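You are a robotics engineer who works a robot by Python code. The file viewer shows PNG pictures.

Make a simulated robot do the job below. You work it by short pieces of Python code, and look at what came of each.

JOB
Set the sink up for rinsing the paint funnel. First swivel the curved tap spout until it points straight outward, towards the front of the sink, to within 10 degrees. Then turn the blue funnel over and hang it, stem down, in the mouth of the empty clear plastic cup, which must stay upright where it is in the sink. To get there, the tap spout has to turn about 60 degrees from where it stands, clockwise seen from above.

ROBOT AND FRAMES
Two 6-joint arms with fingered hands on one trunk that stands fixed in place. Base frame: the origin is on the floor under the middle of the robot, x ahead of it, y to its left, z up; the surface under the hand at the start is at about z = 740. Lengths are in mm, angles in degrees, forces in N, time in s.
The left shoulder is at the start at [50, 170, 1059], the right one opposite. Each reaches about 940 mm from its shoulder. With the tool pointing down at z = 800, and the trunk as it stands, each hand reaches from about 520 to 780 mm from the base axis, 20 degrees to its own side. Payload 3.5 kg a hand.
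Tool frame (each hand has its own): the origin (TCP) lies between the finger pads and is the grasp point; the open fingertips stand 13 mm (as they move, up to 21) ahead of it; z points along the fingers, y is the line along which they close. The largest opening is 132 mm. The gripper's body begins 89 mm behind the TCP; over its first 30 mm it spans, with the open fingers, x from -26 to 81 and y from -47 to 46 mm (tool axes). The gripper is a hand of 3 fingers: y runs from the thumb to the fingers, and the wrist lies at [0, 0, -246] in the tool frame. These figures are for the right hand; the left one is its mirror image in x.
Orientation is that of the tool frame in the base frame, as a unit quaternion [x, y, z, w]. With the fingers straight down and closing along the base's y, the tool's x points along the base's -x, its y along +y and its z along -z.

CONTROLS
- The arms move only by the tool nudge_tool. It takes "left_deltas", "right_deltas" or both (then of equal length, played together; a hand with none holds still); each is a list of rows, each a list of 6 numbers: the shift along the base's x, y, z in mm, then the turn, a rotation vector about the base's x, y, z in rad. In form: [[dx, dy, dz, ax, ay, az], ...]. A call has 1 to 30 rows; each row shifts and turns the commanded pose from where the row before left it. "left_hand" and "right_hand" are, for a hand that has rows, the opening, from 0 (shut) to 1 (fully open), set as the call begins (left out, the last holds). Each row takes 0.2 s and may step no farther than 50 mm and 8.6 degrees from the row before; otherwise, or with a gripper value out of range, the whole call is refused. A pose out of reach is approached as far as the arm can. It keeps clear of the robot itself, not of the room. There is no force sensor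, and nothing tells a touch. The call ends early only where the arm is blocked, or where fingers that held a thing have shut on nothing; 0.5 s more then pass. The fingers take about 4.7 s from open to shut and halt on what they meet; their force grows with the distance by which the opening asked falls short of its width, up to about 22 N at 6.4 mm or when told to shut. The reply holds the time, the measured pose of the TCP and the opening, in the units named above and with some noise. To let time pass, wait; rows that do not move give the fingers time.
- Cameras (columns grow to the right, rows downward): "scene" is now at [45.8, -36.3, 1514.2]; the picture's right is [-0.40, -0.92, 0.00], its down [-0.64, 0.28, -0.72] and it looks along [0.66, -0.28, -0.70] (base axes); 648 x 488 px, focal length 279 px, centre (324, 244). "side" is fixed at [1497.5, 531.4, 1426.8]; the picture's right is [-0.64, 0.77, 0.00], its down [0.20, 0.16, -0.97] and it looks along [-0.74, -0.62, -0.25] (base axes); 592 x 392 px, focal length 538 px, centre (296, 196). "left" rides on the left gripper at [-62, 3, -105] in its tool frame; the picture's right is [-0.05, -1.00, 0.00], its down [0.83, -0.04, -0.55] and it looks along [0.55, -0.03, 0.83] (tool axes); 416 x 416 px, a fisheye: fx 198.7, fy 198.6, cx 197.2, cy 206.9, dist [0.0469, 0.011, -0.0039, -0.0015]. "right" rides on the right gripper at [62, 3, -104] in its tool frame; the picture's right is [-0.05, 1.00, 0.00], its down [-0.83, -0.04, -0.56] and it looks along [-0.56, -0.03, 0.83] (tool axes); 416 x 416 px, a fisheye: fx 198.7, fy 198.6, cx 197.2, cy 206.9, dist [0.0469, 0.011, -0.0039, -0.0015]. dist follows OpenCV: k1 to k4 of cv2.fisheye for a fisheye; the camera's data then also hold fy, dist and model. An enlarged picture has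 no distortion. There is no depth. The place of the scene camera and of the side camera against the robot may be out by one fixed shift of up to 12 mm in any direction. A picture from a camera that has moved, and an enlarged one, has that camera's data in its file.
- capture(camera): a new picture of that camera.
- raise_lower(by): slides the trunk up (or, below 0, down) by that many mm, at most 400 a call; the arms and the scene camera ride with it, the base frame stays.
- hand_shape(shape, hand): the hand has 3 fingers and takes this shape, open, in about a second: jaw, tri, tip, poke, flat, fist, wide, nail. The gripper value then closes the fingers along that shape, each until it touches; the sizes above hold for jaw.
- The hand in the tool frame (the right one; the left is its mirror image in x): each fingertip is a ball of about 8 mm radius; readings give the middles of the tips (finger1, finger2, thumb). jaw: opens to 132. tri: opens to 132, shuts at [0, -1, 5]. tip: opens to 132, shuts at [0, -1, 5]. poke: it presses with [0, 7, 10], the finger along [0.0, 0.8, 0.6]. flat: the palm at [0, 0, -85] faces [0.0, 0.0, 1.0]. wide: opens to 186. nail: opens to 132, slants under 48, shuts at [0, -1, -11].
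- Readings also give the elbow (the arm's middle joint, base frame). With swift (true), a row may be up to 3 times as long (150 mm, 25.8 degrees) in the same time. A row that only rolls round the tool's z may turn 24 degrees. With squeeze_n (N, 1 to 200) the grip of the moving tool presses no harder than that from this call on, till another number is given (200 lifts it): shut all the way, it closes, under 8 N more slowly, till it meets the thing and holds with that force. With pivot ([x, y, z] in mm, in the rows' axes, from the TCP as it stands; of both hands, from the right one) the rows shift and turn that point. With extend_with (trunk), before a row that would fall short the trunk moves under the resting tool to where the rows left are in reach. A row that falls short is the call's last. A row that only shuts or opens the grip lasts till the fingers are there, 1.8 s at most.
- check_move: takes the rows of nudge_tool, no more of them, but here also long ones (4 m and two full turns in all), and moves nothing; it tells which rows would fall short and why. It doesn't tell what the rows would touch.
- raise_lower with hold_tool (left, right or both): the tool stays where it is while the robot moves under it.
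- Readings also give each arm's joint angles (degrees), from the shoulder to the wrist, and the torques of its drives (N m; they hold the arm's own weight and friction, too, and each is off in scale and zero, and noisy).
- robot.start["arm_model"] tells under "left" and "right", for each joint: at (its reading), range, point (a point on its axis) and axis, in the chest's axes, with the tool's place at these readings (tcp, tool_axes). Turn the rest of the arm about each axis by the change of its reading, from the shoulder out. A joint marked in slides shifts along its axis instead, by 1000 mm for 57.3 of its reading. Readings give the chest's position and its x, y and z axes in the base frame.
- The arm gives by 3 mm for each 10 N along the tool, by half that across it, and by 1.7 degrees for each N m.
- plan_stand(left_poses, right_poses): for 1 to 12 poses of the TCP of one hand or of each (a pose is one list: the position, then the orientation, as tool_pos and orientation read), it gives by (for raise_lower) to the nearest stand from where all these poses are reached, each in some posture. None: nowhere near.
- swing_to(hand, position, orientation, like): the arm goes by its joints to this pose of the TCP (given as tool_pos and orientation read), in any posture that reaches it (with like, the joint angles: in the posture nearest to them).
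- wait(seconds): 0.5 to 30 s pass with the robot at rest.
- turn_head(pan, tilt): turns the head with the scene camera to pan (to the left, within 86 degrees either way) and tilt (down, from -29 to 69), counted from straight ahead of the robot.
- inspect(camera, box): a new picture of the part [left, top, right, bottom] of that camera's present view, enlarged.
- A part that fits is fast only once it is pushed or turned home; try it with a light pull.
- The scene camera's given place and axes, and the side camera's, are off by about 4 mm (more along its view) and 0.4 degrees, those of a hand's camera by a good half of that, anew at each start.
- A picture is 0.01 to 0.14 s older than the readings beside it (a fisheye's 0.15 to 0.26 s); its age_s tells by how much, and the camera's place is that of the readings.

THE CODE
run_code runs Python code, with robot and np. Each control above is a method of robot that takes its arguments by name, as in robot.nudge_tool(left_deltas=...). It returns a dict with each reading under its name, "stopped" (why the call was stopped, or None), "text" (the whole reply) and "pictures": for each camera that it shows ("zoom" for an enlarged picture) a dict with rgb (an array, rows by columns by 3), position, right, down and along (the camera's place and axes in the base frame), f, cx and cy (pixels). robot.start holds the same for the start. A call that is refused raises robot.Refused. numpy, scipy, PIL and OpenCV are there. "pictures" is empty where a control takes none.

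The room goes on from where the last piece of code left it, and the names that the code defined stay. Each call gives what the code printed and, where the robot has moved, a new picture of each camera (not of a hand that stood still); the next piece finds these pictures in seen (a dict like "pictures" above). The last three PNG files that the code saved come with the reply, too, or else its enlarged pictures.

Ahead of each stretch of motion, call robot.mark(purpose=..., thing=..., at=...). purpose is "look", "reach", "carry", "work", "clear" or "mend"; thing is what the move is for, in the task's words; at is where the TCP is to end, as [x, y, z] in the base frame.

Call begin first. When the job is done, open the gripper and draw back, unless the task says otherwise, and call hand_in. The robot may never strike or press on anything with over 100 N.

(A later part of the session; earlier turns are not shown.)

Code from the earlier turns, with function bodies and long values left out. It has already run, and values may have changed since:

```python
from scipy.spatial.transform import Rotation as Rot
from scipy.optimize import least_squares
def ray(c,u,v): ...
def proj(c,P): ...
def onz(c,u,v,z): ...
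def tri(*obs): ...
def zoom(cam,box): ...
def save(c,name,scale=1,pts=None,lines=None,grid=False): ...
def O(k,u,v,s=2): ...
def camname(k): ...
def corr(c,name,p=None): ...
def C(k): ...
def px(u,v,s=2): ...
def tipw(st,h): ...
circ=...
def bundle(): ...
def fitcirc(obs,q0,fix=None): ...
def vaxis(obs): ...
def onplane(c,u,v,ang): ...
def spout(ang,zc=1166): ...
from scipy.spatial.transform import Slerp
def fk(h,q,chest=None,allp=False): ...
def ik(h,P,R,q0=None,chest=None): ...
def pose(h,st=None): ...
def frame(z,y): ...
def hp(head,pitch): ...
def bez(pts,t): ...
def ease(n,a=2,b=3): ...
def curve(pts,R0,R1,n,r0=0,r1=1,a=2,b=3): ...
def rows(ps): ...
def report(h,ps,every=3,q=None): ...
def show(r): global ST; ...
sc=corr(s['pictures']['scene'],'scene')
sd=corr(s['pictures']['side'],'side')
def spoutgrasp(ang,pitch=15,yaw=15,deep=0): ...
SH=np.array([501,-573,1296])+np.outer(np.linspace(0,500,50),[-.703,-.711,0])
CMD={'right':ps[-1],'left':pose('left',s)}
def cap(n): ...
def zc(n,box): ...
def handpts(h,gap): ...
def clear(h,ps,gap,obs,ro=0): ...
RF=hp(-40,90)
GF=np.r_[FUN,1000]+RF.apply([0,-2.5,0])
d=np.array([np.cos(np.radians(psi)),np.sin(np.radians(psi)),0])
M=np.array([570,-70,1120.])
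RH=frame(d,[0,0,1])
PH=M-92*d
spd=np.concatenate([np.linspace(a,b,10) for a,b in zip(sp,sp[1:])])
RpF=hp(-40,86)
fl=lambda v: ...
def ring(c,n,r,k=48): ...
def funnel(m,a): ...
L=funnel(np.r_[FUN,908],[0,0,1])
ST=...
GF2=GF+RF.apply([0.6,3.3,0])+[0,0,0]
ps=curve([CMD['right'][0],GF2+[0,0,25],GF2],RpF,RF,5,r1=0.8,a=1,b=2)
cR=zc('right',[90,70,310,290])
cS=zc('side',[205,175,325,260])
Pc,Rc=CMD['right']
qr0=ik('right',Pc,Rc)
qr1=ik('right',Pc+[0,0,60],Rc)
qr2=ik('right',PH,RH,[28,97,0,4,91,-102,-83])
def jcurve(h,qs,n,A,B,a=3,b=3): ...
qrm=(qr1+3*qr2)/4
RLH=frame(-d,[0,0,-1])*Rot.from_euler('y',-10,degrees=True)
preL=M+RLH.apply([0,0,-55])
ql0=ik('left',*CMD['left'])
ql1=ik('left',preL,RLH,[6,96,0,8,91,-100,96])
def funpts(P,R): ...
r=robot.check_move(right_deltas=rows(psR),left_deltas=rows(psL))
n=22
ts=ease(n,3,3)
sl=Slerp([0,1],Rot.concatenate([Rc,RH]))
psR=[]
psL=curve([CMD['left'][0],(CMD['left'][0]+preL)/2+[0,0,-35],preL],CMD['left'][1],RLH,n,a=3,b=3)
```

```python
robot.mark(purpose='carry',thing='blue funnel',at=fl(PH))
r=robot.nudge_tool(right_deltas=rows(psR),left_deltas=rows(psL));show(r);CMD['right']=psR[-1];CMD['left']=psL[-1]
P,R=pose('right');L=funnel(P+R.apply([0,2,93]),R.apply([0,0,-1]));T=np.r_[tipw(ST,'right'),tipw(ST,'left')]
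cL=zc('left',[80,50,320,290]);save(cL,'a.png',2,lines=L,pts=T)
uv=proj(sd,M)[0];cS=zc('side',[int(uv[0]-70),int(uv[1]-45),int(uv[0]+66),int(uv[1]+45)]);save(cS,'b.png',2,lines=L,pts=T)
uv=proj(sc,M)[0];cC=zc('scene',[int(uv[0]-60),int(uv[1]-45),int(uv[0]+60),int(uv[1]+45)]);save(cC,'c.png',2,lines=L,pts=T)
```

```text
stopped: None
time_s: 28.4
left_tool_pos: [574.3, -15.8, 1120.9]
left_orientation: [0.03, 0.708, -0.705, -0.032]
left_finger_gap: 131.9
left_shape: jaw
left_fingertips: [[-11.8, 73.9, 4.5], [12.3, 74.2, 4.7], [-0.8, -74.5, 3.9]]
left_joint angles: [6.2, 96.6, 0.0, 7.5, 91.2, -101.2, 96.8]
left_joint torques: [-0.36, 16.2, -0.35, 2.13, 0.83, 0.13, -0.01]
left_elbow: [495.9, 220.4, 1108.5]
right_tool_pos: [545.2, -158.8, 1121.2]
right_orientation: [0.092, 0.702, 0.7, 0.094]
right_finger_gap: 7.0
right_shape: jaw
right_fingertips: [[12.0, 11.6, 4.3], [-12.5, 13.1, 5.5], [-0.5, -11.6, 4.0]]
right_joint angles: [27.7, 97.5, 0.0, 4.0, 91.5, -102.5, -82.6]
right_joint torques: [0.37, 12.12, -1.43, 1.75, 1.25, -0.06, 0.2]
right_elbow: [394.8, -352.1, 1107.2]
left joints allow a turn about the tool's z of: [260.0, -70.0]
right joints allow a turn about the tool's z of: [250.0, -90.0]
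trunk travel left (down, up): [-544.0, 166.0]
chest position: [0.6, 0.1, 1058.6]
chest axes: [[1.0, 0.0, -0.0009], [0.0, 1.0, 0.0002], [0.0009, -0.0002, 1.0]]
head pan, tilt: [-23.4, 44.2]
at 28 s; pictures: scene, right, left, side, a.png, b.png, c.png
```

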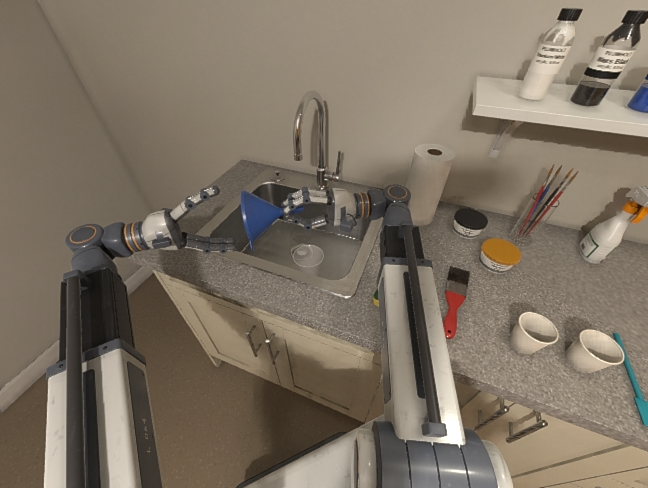

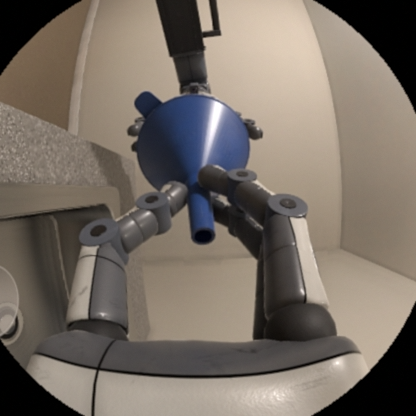

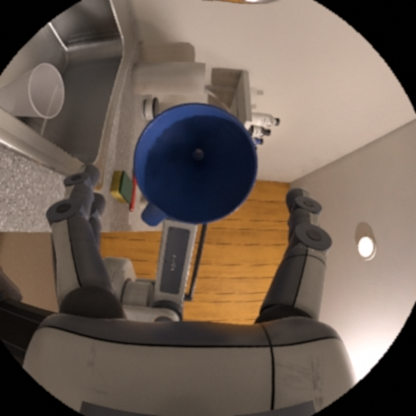

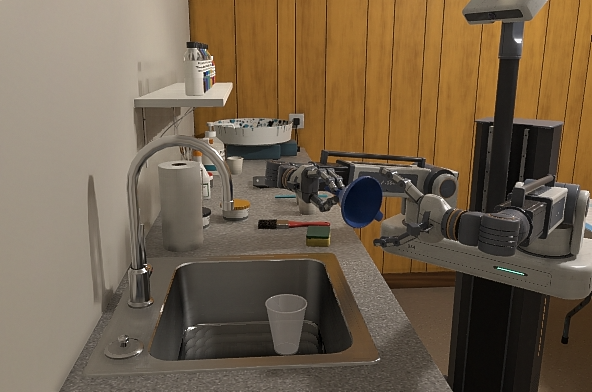

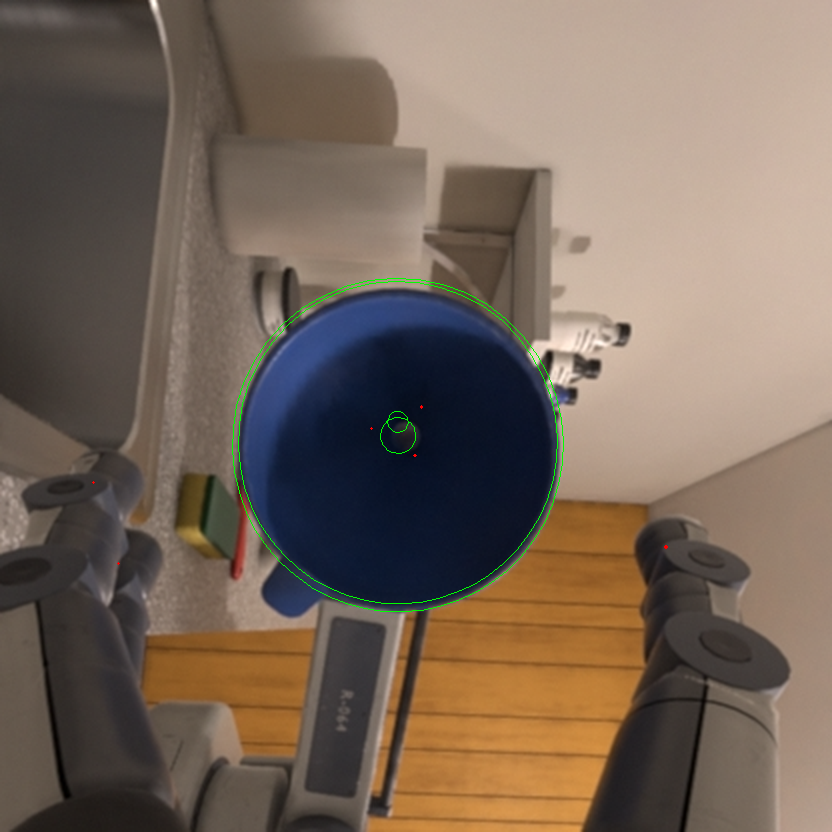

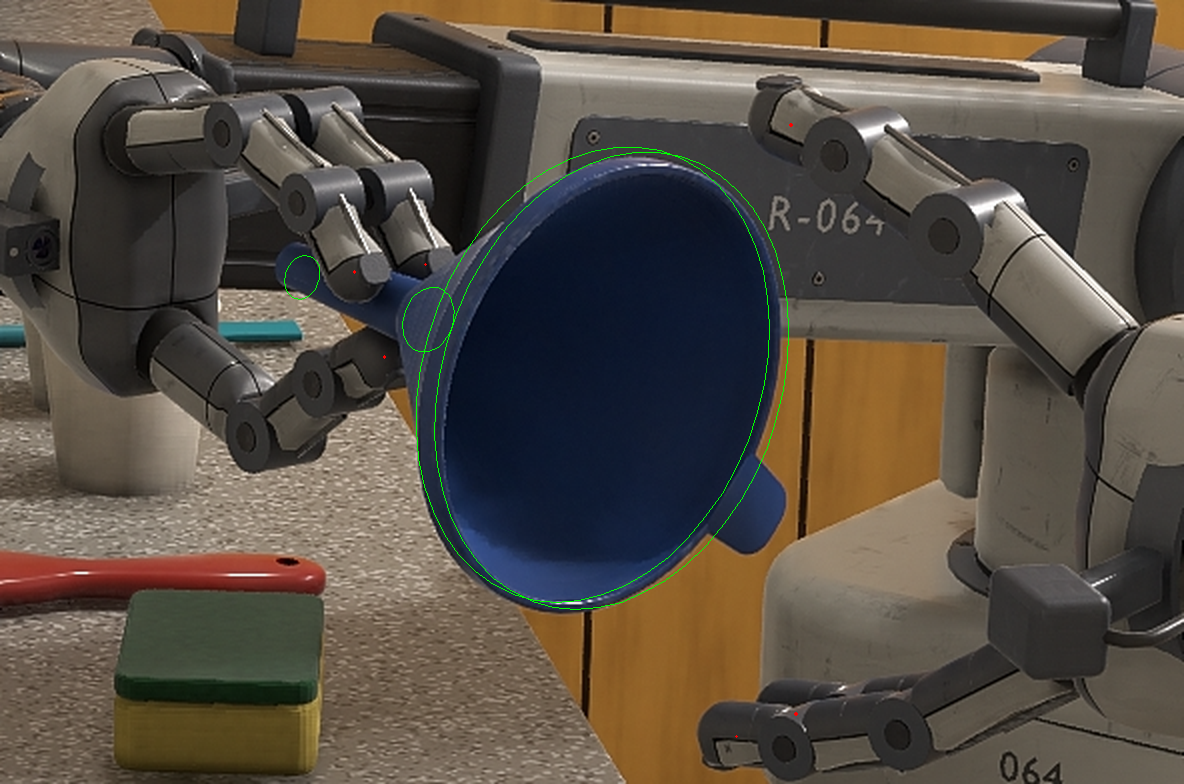

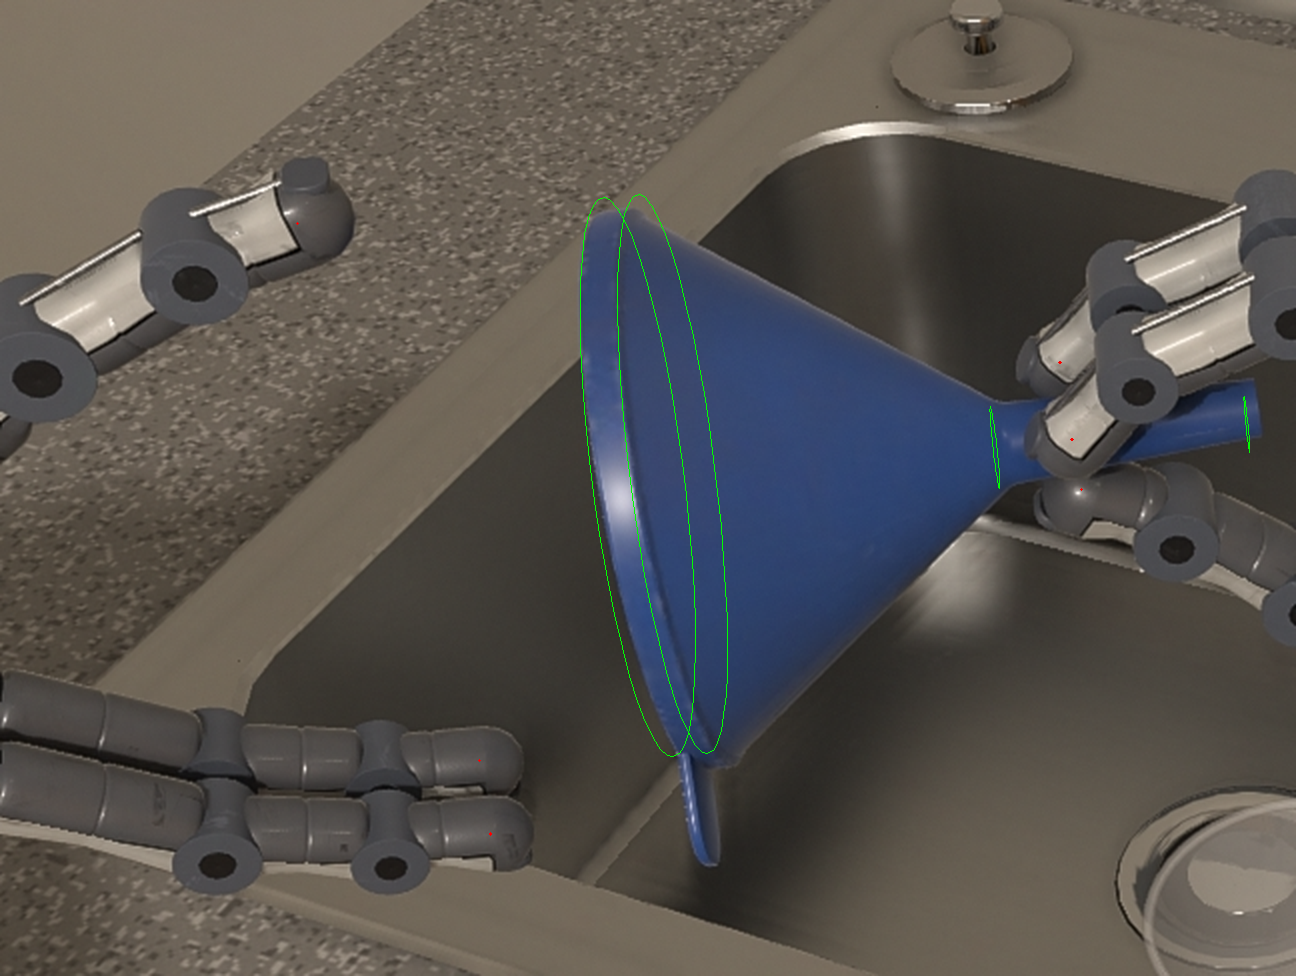

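```python
def fitfun(ringobs,tipobs,m0,a0_):
    def unpack(x):
        a=np.array(a0_,float);u=np.cross(a,[1,.1,.05]);u/=np.linalg.norm(u);v=np.cross(a,u);a=a+x[3]*u+x[4]*v;return x[:3],a/np.linalg.norm(a)
    def res(x):
        m,a=unpack(x);rg=ring(m,a,57.4,1440);rr=[]
        for c,pp in ringobs:
            for u,v in pp:
                o,dd=ray(c,*px(u,v));j=np.linalg.norm(np.cross(rg-o,dd),axis=1).argmin()
                nn=np.cross(np.cross(a,rg[j]-m),dd);nn/=np.linalg.norm(nn);rr.append((rg[j]-o)@nn)
        for c,u,v,l in tipobs:
            o,dd=ray(c,*px(u,v));rr+=list(np.cross(m+l*a-o,dd))
        return np.array(rr)
    o=least_squares(res,np.r_[m0,0,0],x_scale=[1,1,1,.01,.01]);print(res(o.x).round(1));return unpack(o.x)
m,a=fitfun([(cS,[(779,330),(442,440),(670,158),(590,609),(740,193),(500,255)]),(cC,[(580,290),(601,500),(650,680),(603,212)]),(cL,[(238,447),(558,447),(398,289),(398,612)])],[(cS,292,263,125),(cC,1258,408,125)],M,-d)
print(m,a,-d);PL,RL=pose('left');print(RL.inv().apply(m-PL),RL.inv().apply(a))
# left fingertips as the fixed cameras see them
print(tri((cS,*px(783,120)),(cC,*px(309,220))),tri((cS,*px(731,736)),(cC,*px(490,760))),tipw(ST,'left'))
```

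```text
[ 1.5  0.3  0.3 -0.6  0.   0.2  0.6  1.   0.1 -0.2  1.7  0.   0.4  0.1  0.  -0.2  0.3 -0.1  0.7 -0.4]
[ 566.449  -70.621 1121.572] [-0.23  -0.972  0.044] [-0.259 -0.966 -0.   ]
[ 3.022 -0.89  55.295] [ 0.144 -0.047  0.988]
(array([ 574.52 ,  -22.37 , 1195.974]), [0.2, 0.2]) (array([ 585.054,  -22.994, 1046.512]), [0.2, 0.2]) [[ 585.465  -20.994 1046.947]
 [ 561.44   -19.081 1046.719]
 [ 574.952  -20.08  1195.381]]
at 28 s; pictures: none, as the robot has not moved
```

```python
RLG=frame(a,[0,0,-1])*Rot.from_euler('y',-10,degrees=True);PLG=m+2.0*a+RLG.apply([0,0.6,0])
ps=curve([CMD['left'][0],PLG],CMD['left'][1],RLG,5,r1=0.7,a=1,b=2)
robot.mark(purpose='reach',thing='blue funnel',at=fl(PLG))
r=robot.nudge_tool(left_deltas=rows(ps));CMD['left']=ps[-1];ST=r;print(r['stopped'],r['left_tool_pos'],PLG)
if r['stopped'] is None and np.linalg.norm(np.array(r['left_tool_pos'])-PLG)<3:
    r=robot.nudge_tool(left_deltas=[[0]*6],left_hand=0,squeeze_n=10)
show(r);L=funnel(m,a);T=np.r_[tipw(ST,'right'),tipw(ST,'left')]
uv=proj(sd,M)[0];cS=zc('side',[int(uv[0]-70),int(uv[1]-45),int(uv[0]+66),int(uv[1]+45)]);save(cS,'b.png',2,lines=L[:1])
uv=proj(sc,M)[0];cC=zc('scene',[int(uv[0]-60),int(uv[1]-45),int(uv[0]+60),int(uv[1]+45)]);save(cC,'c.png',2,lines=L[:1])
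```

```text
None [564.0, -73.4, 1123.1] [ 565.984  -72.591 1121.059]
stopped: None
time_s: 31.7
left_tool_pos: [563.9, -73.3, 1123.1]
left_orientation: [-0.019, -0.691, 0.723, 0.024]
left_finger_gap: 105.2
left_shape: jaw
left_fingertips: [[-12.5, 60.8, 5.8], [11.4, 58.0, 5.9], [0.9, -61.4, 4.0]]
left_joint angles: [0.3, 95.8, 0.0, 6.4, 93.0, -93.4, 96.2]
left_joint torques: [-0.3, 15.27, -0.41, 1.73, 0.86, 0.23, -0.07]
left_elbow: [478.0, 169.2, 1103.8]
right_tool_pos: [545.2, -158.8, 1121.2]
right_orientation: [0.092, 0.702, 0.7, 0.093]
right_finger_gap: 7.0
right_shape: jaw
right_fingertips: [[12.0, 11.6, 4.3], [-12.0, 12.3, 4.9], [-0.5, -11.6, 4.0]]
right_joint angles: [27.7, 97.5, 0.0, 4.0, 91.5, -102.4, -82.6]
right_joint torques: [0.38, 12.26, -0.8, 2.36, 1.03, -0.1, 0.13]
right_elbow: [394.8, -352.1, 1107.2]
left joints allow a turn about the tool's z of: [260.0, -70.0]
trunk travel left (down, up): [-544.0, 166.0]
chest position: [0.5, -0.0, 1058.6]
chest axes: [[1.0, 0.0, -0.0009], [0.0, 1.0, 0.0003], [0.0009, -0.0003, 1.0]]
head pan, tilt: [-23.4, 44.2]
at 32 s; pictures: scene, left, side, b.png, c.png
```

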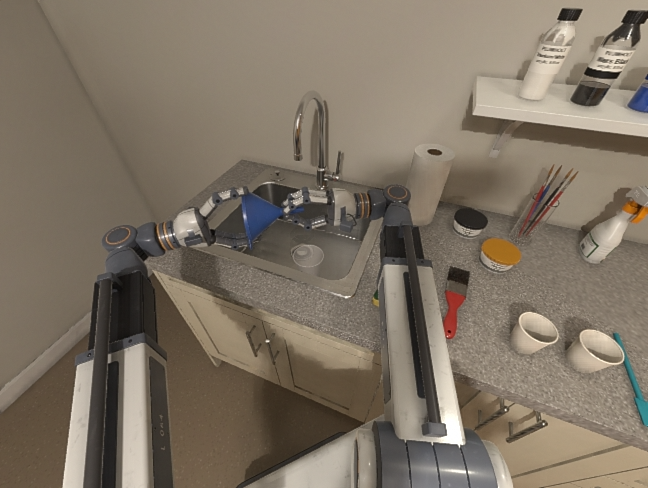

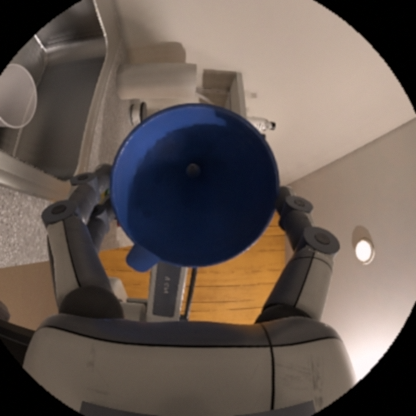

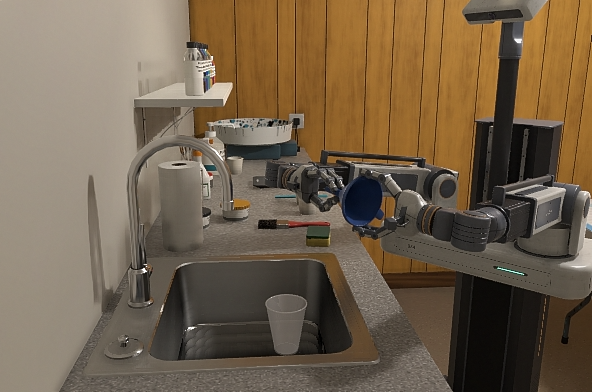

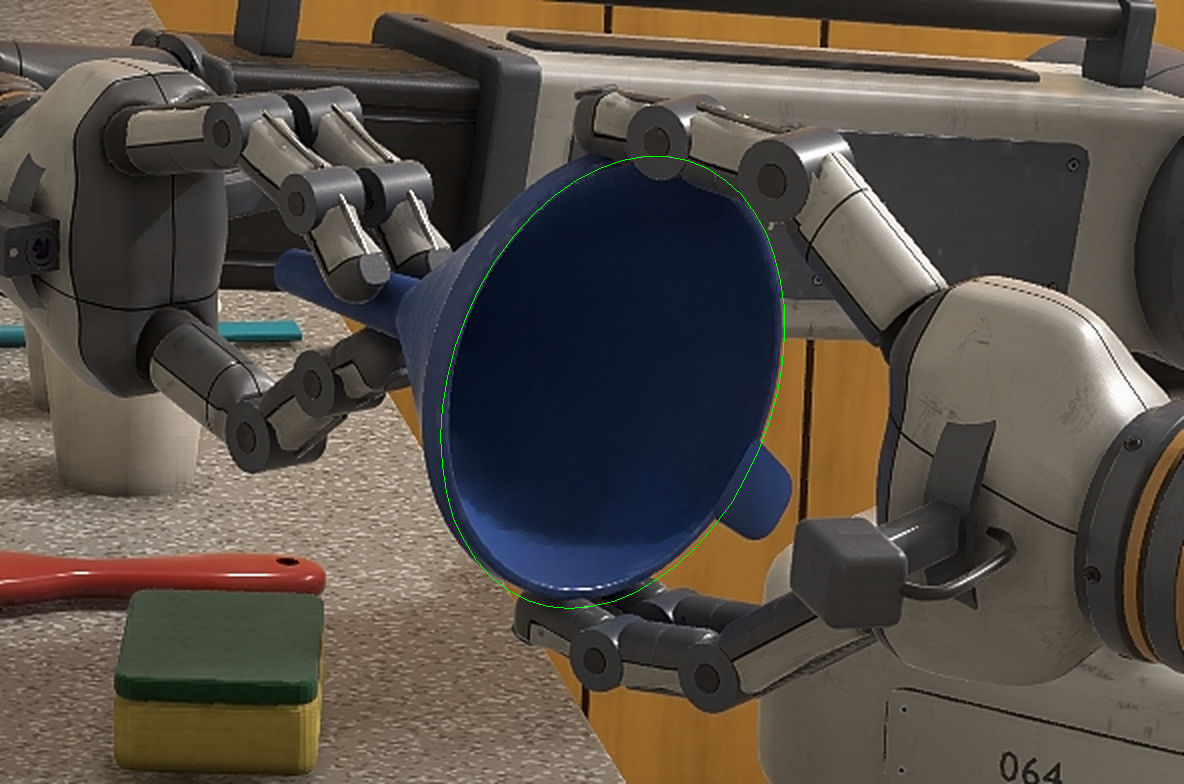

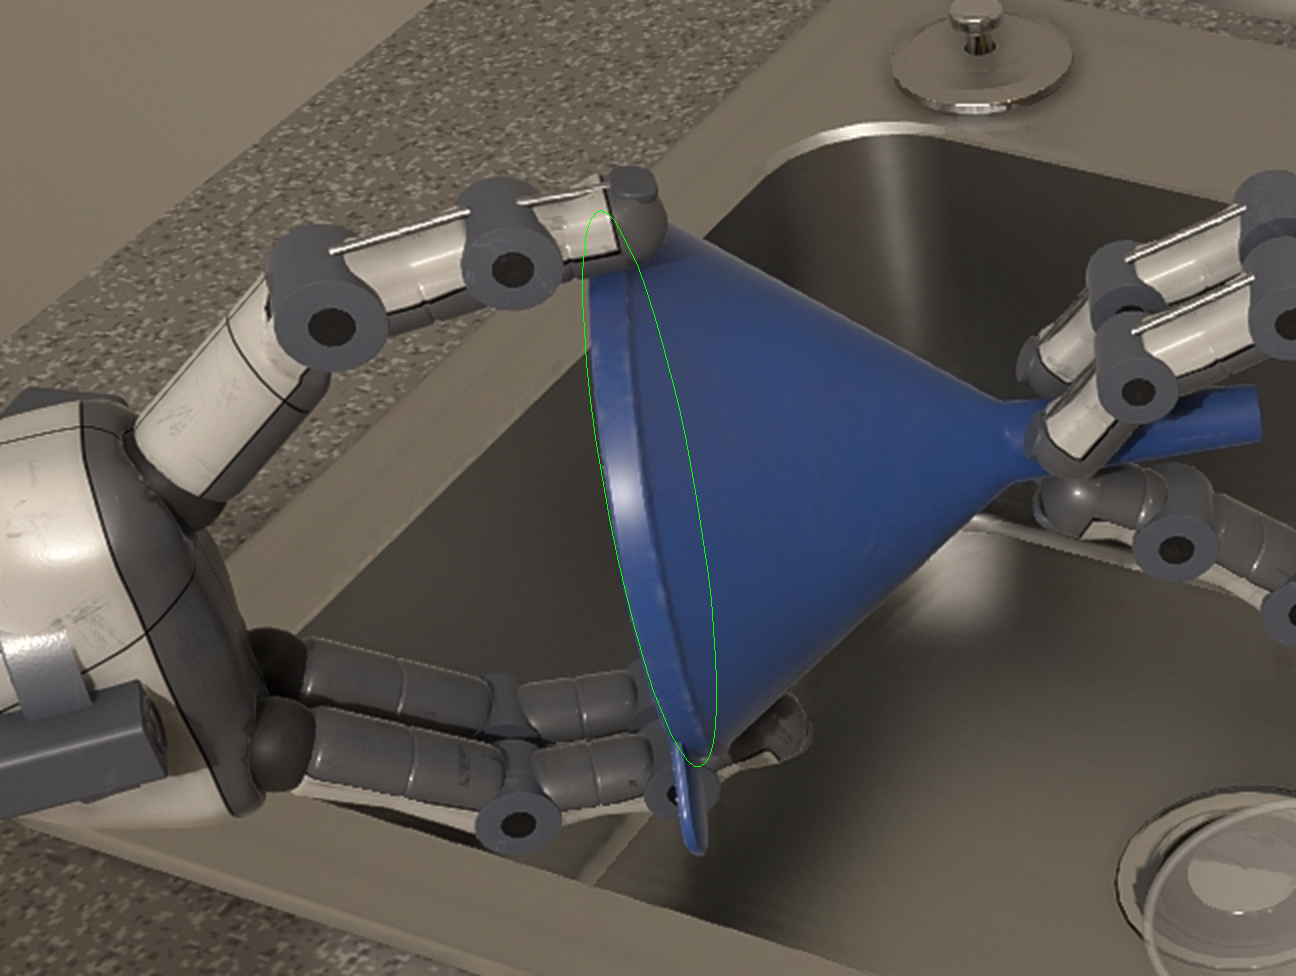

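```python
save(zc('right',[115,70,275,230]),'a.png',2)
cL=zc('left',[60,70,330,340]);save(cL,'b.png',2)
save(zc('side',[345,210,395,243]),'c.png',1.5)
```

```text
at 32 s; pictures: a.png, b.png, c.png
```

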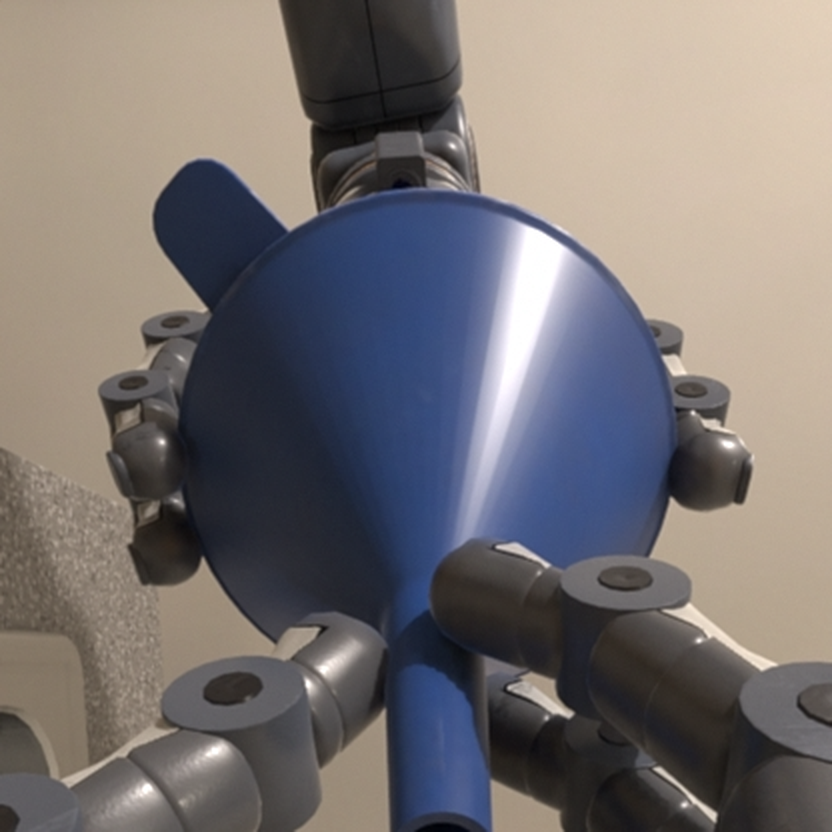

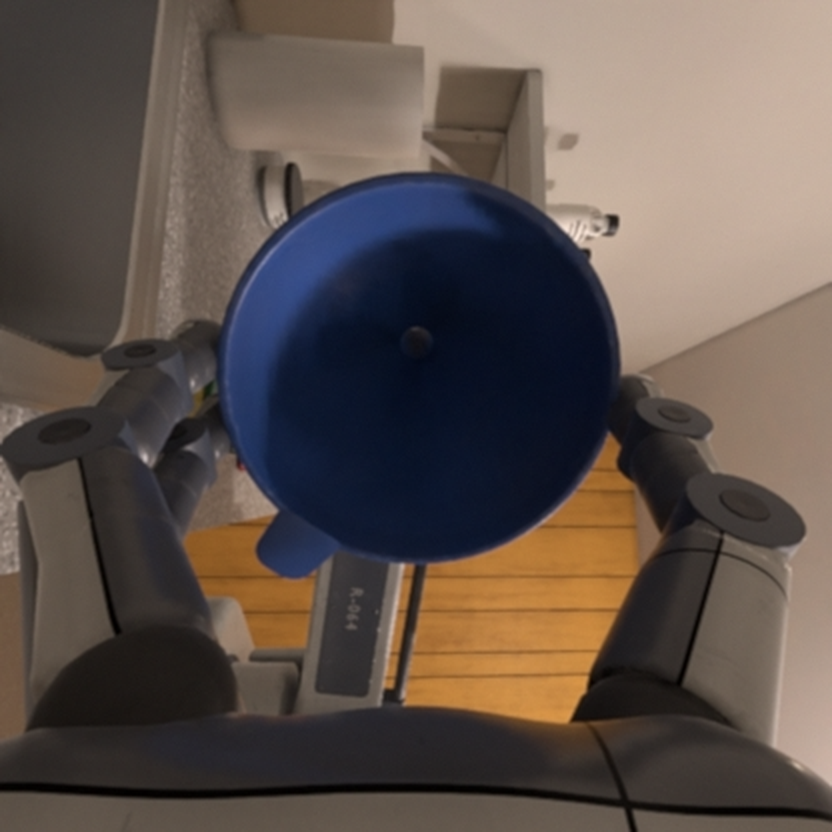

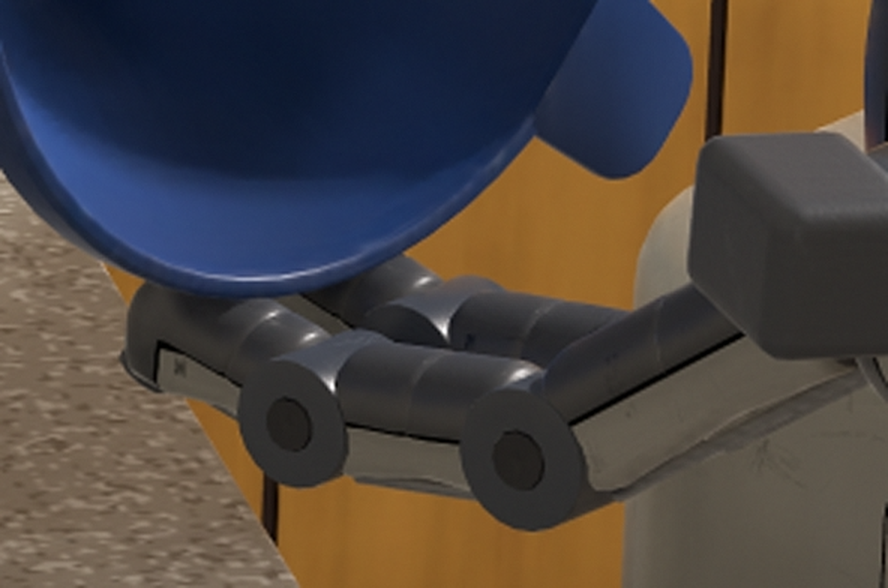

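```python
RPARK=np.array([470,-345,1120.])
robot.mark(purpose='clear',thing='blue funnel',at=fl(RPARK))
r=robot.nudge_tool(right_deltas=[[0]*6],right_hand=0.4);show(r)
uv=proj(sd,M)[0];cS=zc('side',[int(uv[0]-70),int(uv[1]-45),int(uv[0]+66),int(uv[1]+45)]);save(cS,'b.png',2)
uv=proj(sc,M)[0];cC=zc('scene',[int(uv[0]-55),int(uv[1]-45),int(uv[0]+65),int(uv[1]+45)]);save(cC,'c.png',2)
cL=zc('left',[60,70,330,340]);save(cL,'a.png',2)
```

```text
stopped: None
time_s: 33.1
left_tool_pos: [564.0, -73.2, 1123.1]
left_orientation: [-0.019, -0.691, 0.722, 0.024]
left_finger_gap: 103.3
left_shape: jaw
left_fingertips: [[-12.5, 59.6, 5.3], [11.4, 58.0, 5.9], [0.9, -61.4, 4.0]]
left_joint angles: [0.3, 95.8, 0.0, 6.4, 92.9, -93.4, 96.2]
left_joint torques: [-0.38, 15.42, -0.4, 1.99, 0.88, 0.2, -0.07]
left_elbow: [478.0, 169.2, 1103.8]
right_tool_pos: [545.2, -158.9, 1121.2]
right_orientation: [0.092, 0.702, 0.7, 0.095]
right_finger_gap: 51.7
right_shape: jaw
right_fingertips: [[12.2, 34.5, 5.3], [-11.5, 33.9, 6.6], [-0.3, -35.1, 4.2]]
right_joint angles: [27.7, 97.5, 0.0, 4.0, 91.5, -102.5, -82.6]
right_joint torques: [0.36, 11.42, -1.64, 2.03, 1.13, -0.03, 0.18]
right_elbow: [394.8, -352.1, 1107.2]
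right joints allow a turn about the tool's z of: [250.0, -90.0]
trunk travel left (down, up): [-544.0, 166.0]
chest position: [0.5, -0.0, 1058.6]
chest axes: [[1.0, 0.0, -0.0009], [0.0, 1.0, 0.0003], [0.0009, -0.0003, 1.0]]
head pan, tilt: [-23.4, 44.2]
at 33 s; pictures: scene, right, side, b.png, c.png, a.png
```

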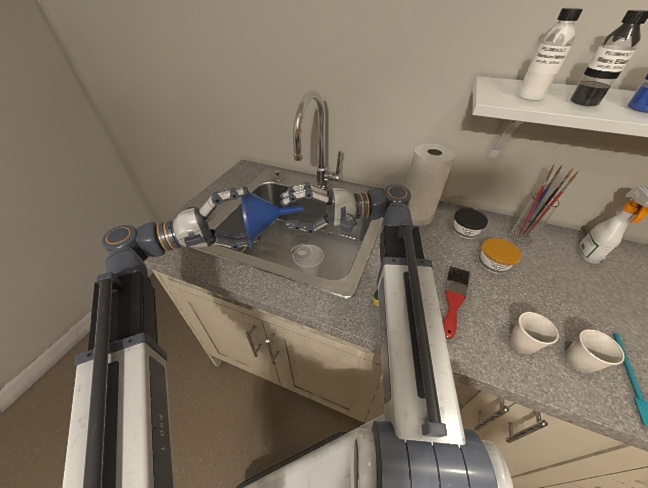

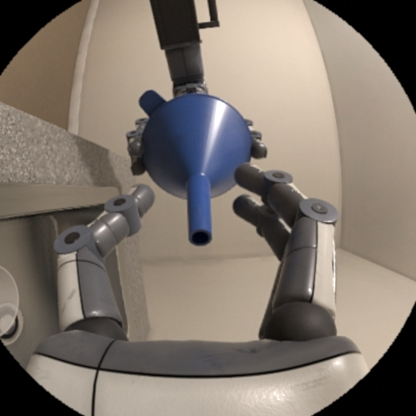

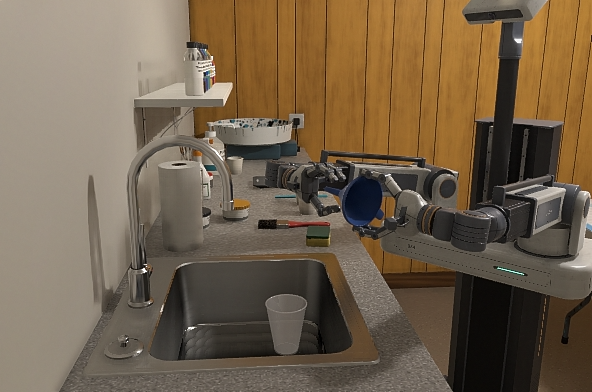

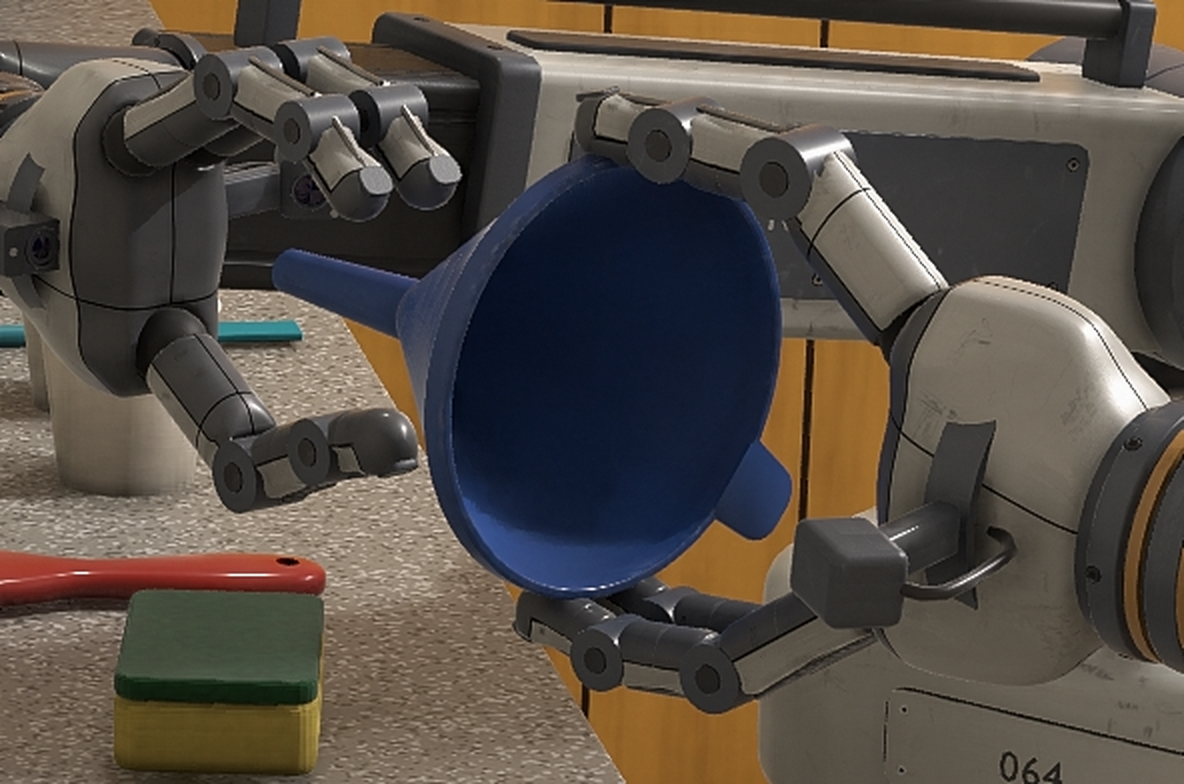

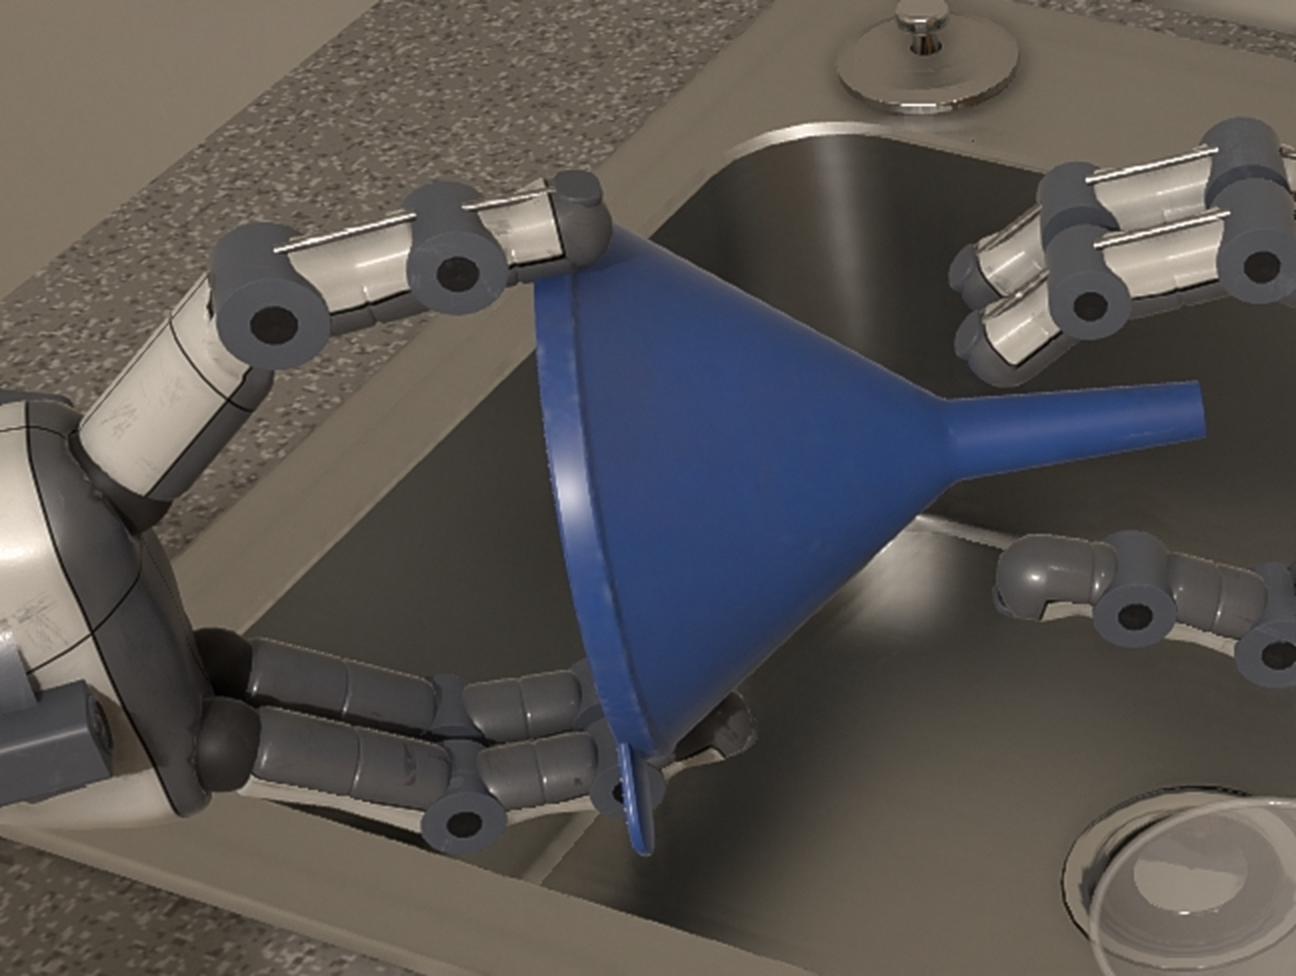

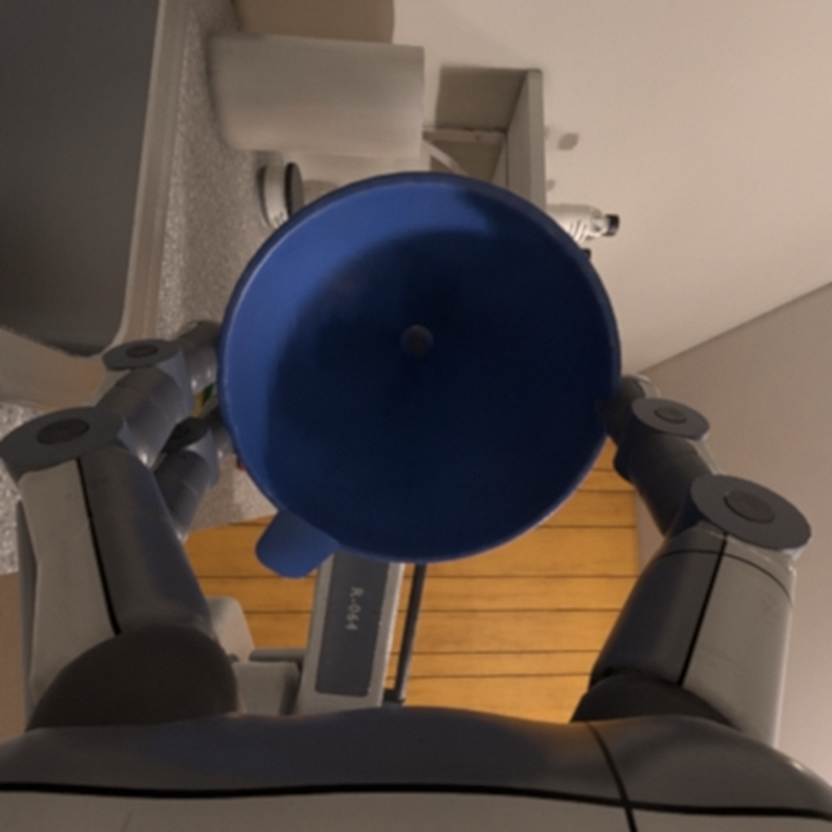

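```python
m,a=fitfun([(cS,[(781,320),(450,440),(575,597),(510,250),(745,485)]),(cC,[(535,300),(554,500),(598,680)]),(cL,[(220,365),(621,365),(420,172),(420,562)])],[(cS,288,270,125),(cC,1202,409,125)],m,a)
PL,RL=pose('left');mT=RL.inv().apply(m-PL+[0.4,2,0]);aT=RL.inv().apply(a);print(m,a,mT,aT)
q,e=fitcirc([(C('scene_cup'),[(378,465),(866,455),(630,278),(610,634),(440,337),(810,330),(440,580),(790,575)]),(C('side_sink'),circ['cuprim'][1][1]),(C('r_cup'),circ['cuprim'][0][1])],[636,-230,860,48]);print(q,e)
CUP=q[:3]
def placeR(head,aT):
    R=hp(head,80);v=R.apply(aT);ax=np.cross(v,[0,0,-1]);return Rot.from_rotvec(ax/np.linalg.norm(ax)*np.arcsin(np.linalg.norm(ax)))*R
RP=placeR(-34,aT);hov=np.r_[CUP[:2],1005]-RP.apply(mT)
n=20;Pl,Rl=CMD['left'];Pr,Rr=CMD['right']
psL=[(Pl,Rl)]*5+curve([Pl,Pl+[20,-50,-20],hov+[-8,12,45],hov],Rl,RP,n,r1=0.92,a=3,b=3)
RPK=Rot.from_euler('z',-20,degrees=True)*Rr
psR=curve([Pr,Pr-d*100,RPARK],Rr,RPK,11,r0=0.25,a=2,b=3);psR+=[psR[-1]]*(len(psL)-len(psR))
report('left',psL,2);report('right',psR[:12],3)
def funL(P,R): return np.concatenate(funnel(P+R.apply(mT),R.apply(aT))+[np.linspace(P+R.apply(mT+72*aT),P+R.apply(mT+125*aT),8)])
print('right-funnel',[clear('right',[b],52,funL(*a_))[0] for a_,b in zip(psL,psR)])
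HL=handpts('left',105)
print('right-left',[clear('right',[b],52,a_[0]+a_[1].apply(HL[:,:3]),HL[:,3])[0] for a_,b in zip(psL,psR)])
print('spout',clear('left',psL,105,spd,12));print('shelf',min(clear('right',psR,52,SH,10)))
print('tip',[tuple(int(v) for v in P+R.apply(mT+125*aT)) for P,R in psL[5::2]])
print(robot.check_move(right_deltas=rows(psR),left_deltas=rows(psL))['text'])
```

```text
[ 1.4 -0.7 -0.5  2.6 -1.   0.3  1.3  0.5  4.1  0.5 -0.4  1.8  0.3 -0.5  0.3 -0.1  0.9 -0.5]
[ 565.004  -69.825 1125.399] [-0.204 -0.979  0.003] [-1.061 -2.543 -5.344] [0.144 0.041 0.989]
[ 635.826 -230.39   859.489   48.326] [-0.4  0.3 -1.2  0.9 -0.2  0.4  0.5  0.2  1.1  0.7  0.7 -1.5 -0.3 -0.4  0.   0.3 -1.5 -0.6 -0.1  0.5]
left 25 rows; max step 14.5 5.9
0 [ 566.  -73. 1121.] [  0.3  95.4   0.    6.5  92.8 -93.4  96.1] wrist [ 580.  173. 1110.]
2 [ 566.  -73. 1121.] [  0.3  95.4   0.    6.5  92.8 -93.4  96.1] wrist [ 580.  173. 1110.]
4 [ 566.  -73. 1121.] [  0.3  95.4   0.    6.5  92.8 -93.4  96.1] wrist [ 580.  173. 1110.]
6 [ 567.  -75. 1120.] [  0.1  95.9   0.    6.6  91.5 -93.6  96. ] wrist [ 582.  171. 1115.]
8 [ 572.  -87. 1115.] [ -1.3  98.3   0.    7.4  84.8 -94.4  95.7] wrist [ 593.  157. 1140.]
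10 [ 581. -108. 1104.] [ -4.5 101.7   0.    8.7  73.9 -95.3  94.9] wrist [ 607.  126. 1176.]
12 [ 591. -131. 1092.] [ -8.5 104.3   0.   10.   62.6 -95.8  94. ] wrist [ 619.   85. 1207.]
14 [ 601. -154. 1077.] [-13.1 106.3   0.   11.3  50.9 -96.1  93.2] wrist [ 626.   35. 1233.]
16 [ 611. -175. 1062.] [-18.1 107.4   0.   12.6  39.1 -96.4  92.4] wrist [ 629.  -20. 1251.]
18 [ 620. -195. 1045.] [-23.2 107.7   0.   13.8  27.1 -96.8  91.7] wrist [ 628.  -78. 1261.]
20 [ 628. -212. 1028.] [-28.1 107.3   0.   14.9  15.1 -97.3  90.9] wrist [ 622. -136. 1262.]
22 [ 634. -223. 1012.] [-32.8 106.2   0.   15.9   3.3 -97.9  89.9] wrist [ 611. -192. 1255.]
24 [ 637. -228. 1001.] [-33.3 105.3   0.   16.    2.5 -97.1  90. ] wrist [ 613. -200. 1245.]
25 [ 637. -228.  999.] [-33.3 105.2   0.   16.    2.5 -96.9  90. ] wrist [ 613. -200. 1243.]
right 11 rows; max step 23.9 3.1
0 [ 546. -159. 1120.] [  27.6   97.     0.     4.2   91.5 -102.5  -82.8] wrist [ 483. -396. 1120.]
3 [ 533. -204. 1120.] [  32.9   96.8    0.     4.8   92.2 -107.8  -82.7] wrist [ 469. -442. 1120.]
6 [ 507. -270. 1120.] [  42.3   97.1    0.     3.9   92.3 -108.1  -82.5] wrist [ 407. -495. 1120.]
9 [ 479. -329. 1120.] [  51.    97.3    0.     3.2   92.4 -108.2  -82.3] wrist [ 346. -536. 1120.]
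11 [ 470. -345. 1120.] [  53.4   97.3    0.     3.    92.4 -108.3  -82.2] wrist [ 329. -547. 1120.]
right-funnel [20, 22, 19, 18, 34, 55, 76, 93, 110, 121, 129, 135, 138, 144, 153, 165, 155, 148, 143, 141, 141, 143, 146, 149, 151, 152]
right-left [60, 68, 83, 105, 128, 151, 174, 194, 206, 210, 208, 200, 188, 178, 169, 157, 148, 141, 136, 135, 136, 139, 136, 136, 137, 138]
spout [258, 258, 258, 258, 258, 258, 257, 254, 249, 238, 227, 217, 207, 194, 175, 156, 138, 120, 104, 91, 81, 74, 71, 70, 68, 68]
shelf 152
tip [(542, -189, 1123), (543, -196, 1111), (547, -210, 1083), (556, -223, 1048), (567, -234, 1014), (580, -241, 981), (594, -243, 950), (609, -240, 923), (625, -232, 901), (634, -228, 886), (635, -230, 879)]
every row is in reach
left fingertips at the last pose, as now bent (base frame): [[680.0, -186.0, 995.0], [659.0, -175.0, 991.0], [602.0, -281.0, 999.0]]
right fingertips at the last pose, as now bent (base frame): [[461.0, -333.0, 1156.0], [482.0, -346.0, 1156.0], [471.0, -341.0, 1087.0]]
at 33 s; pictures: scene, side
```

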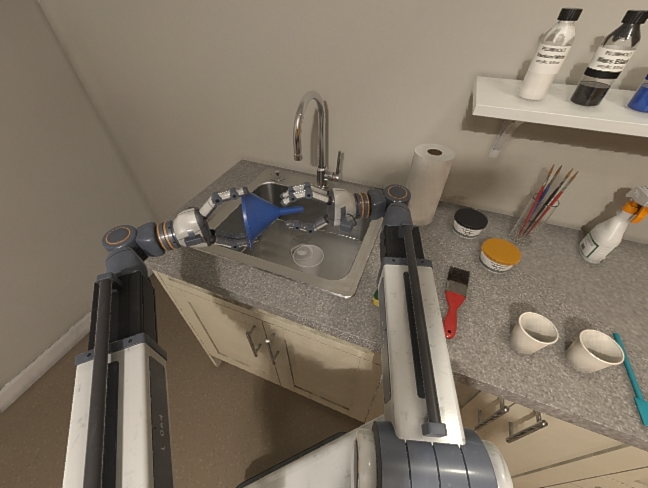

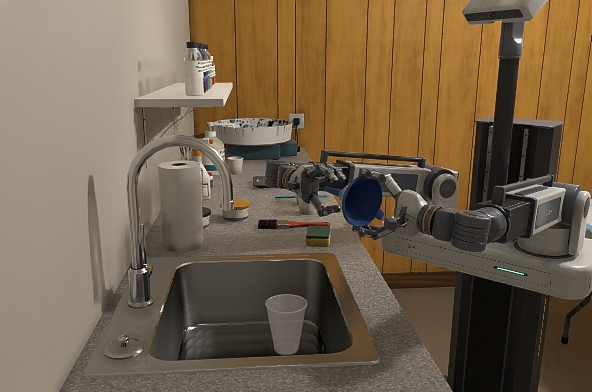

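```python
r=robot.nudge_tool(right_deltas=rows(psR[:12]));CMD['right']=psR[11];print(r['stopped'],r['right_tool_pos'],r['left_finger_gap'])
RP2=RP*Rot.from_euler('y',-2,degrees=True);hov2=hov+[-3,2,-5]
psL=curve([Pl,Pl+[20,-50,-20],hov2+[-8,12,45],hov2],Rl,RP2,19,r1=0.95,a=3,b=3)
if r['stopped'] is None and r['left_finger_gap']>98:
    robot.mark(purpose='carry',thing='blue funnel',at=[637.,-228.,875.])
    r=robot.nudge_tool(left_deltas=rows(psL));CMD['left']=psL[-1]
show(r);PL,RL=pose('left');L=funnel(PL+RL.apply(mT),RL.apply(aT))+[ring(CUP,[0,0,1],48.3)];T=tipw(ST,'left')
cS=zc('side',[200,210,380,330]);save(cS,'b.png',2,lines=L,pts=T)
cC=zc('scene',[245,190,365,280]);save(cC,'c.png',2,lines=L,pts=T)
cL=zc('left',[60,70,330,340]);save(cL,'a.png',2,lines=L)
```

```text
None [468.2, -344.9, 1123.3] 103.3
stopped: None
time_s: 39.9
left_tool_pos: [634.6, -227.8, 995.6]
left_orientation: [0.288, 0.953, -0.044, 0.079]
left_finger_gap: 103.3
left_shape: jaw
left_fingertips: [[-12.5, 59.6, 5.3], [11.4, 58.0, 5.9], [0.9, -61.4, 4.0]]
left_joint angles: [-33.5, 105.2, 0.0, 15.2, 2.2, -94.9, 90.3]
left_joint torques: [-0.61, 19.22, -0.46, 4.84, 0.09, 0.44, 0.03]
left_elbow: [523.0, -143.0, 1213.0]
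right_tool_pos: [467.9, -345.3, 1122.9]
right_orientation: [0.215, 0.674, 0.674, 0.212]
right_finger_gap: 51.5
right_shape: jaw
right_fingertips: [[12.2, 34.9, 4.9], [-11.5, 33.9, 6.6], [-0.3, -35.1, 4.2]]
right_joint angles: [53.8, 97.9, 0.0, 2.9, 92.6, -108.4, -81.6]
right_joint torques: [0.21, 11.34, -1.22, 2.45, 1.16, -0.12, 0.14]
right_elbow: [266.5, -467.0, 1108.6]
left joints allow a turn about the tool's z of: [260.0, -80.0]
trunk travel left (down, up): [-544.0, 166.0]
chest position: [0.2, -1.1, 1057.5]
chest axes: [[1.0, 0.0, -0.0008], [0.0, 1.0, 0.0009], [0.0008, -0.0009, 1.0]]
head pan, tilt: [-23.4, 44.2]
at 40 s; pictures: scene, right, left, side, b.png, c.png, a.png
```

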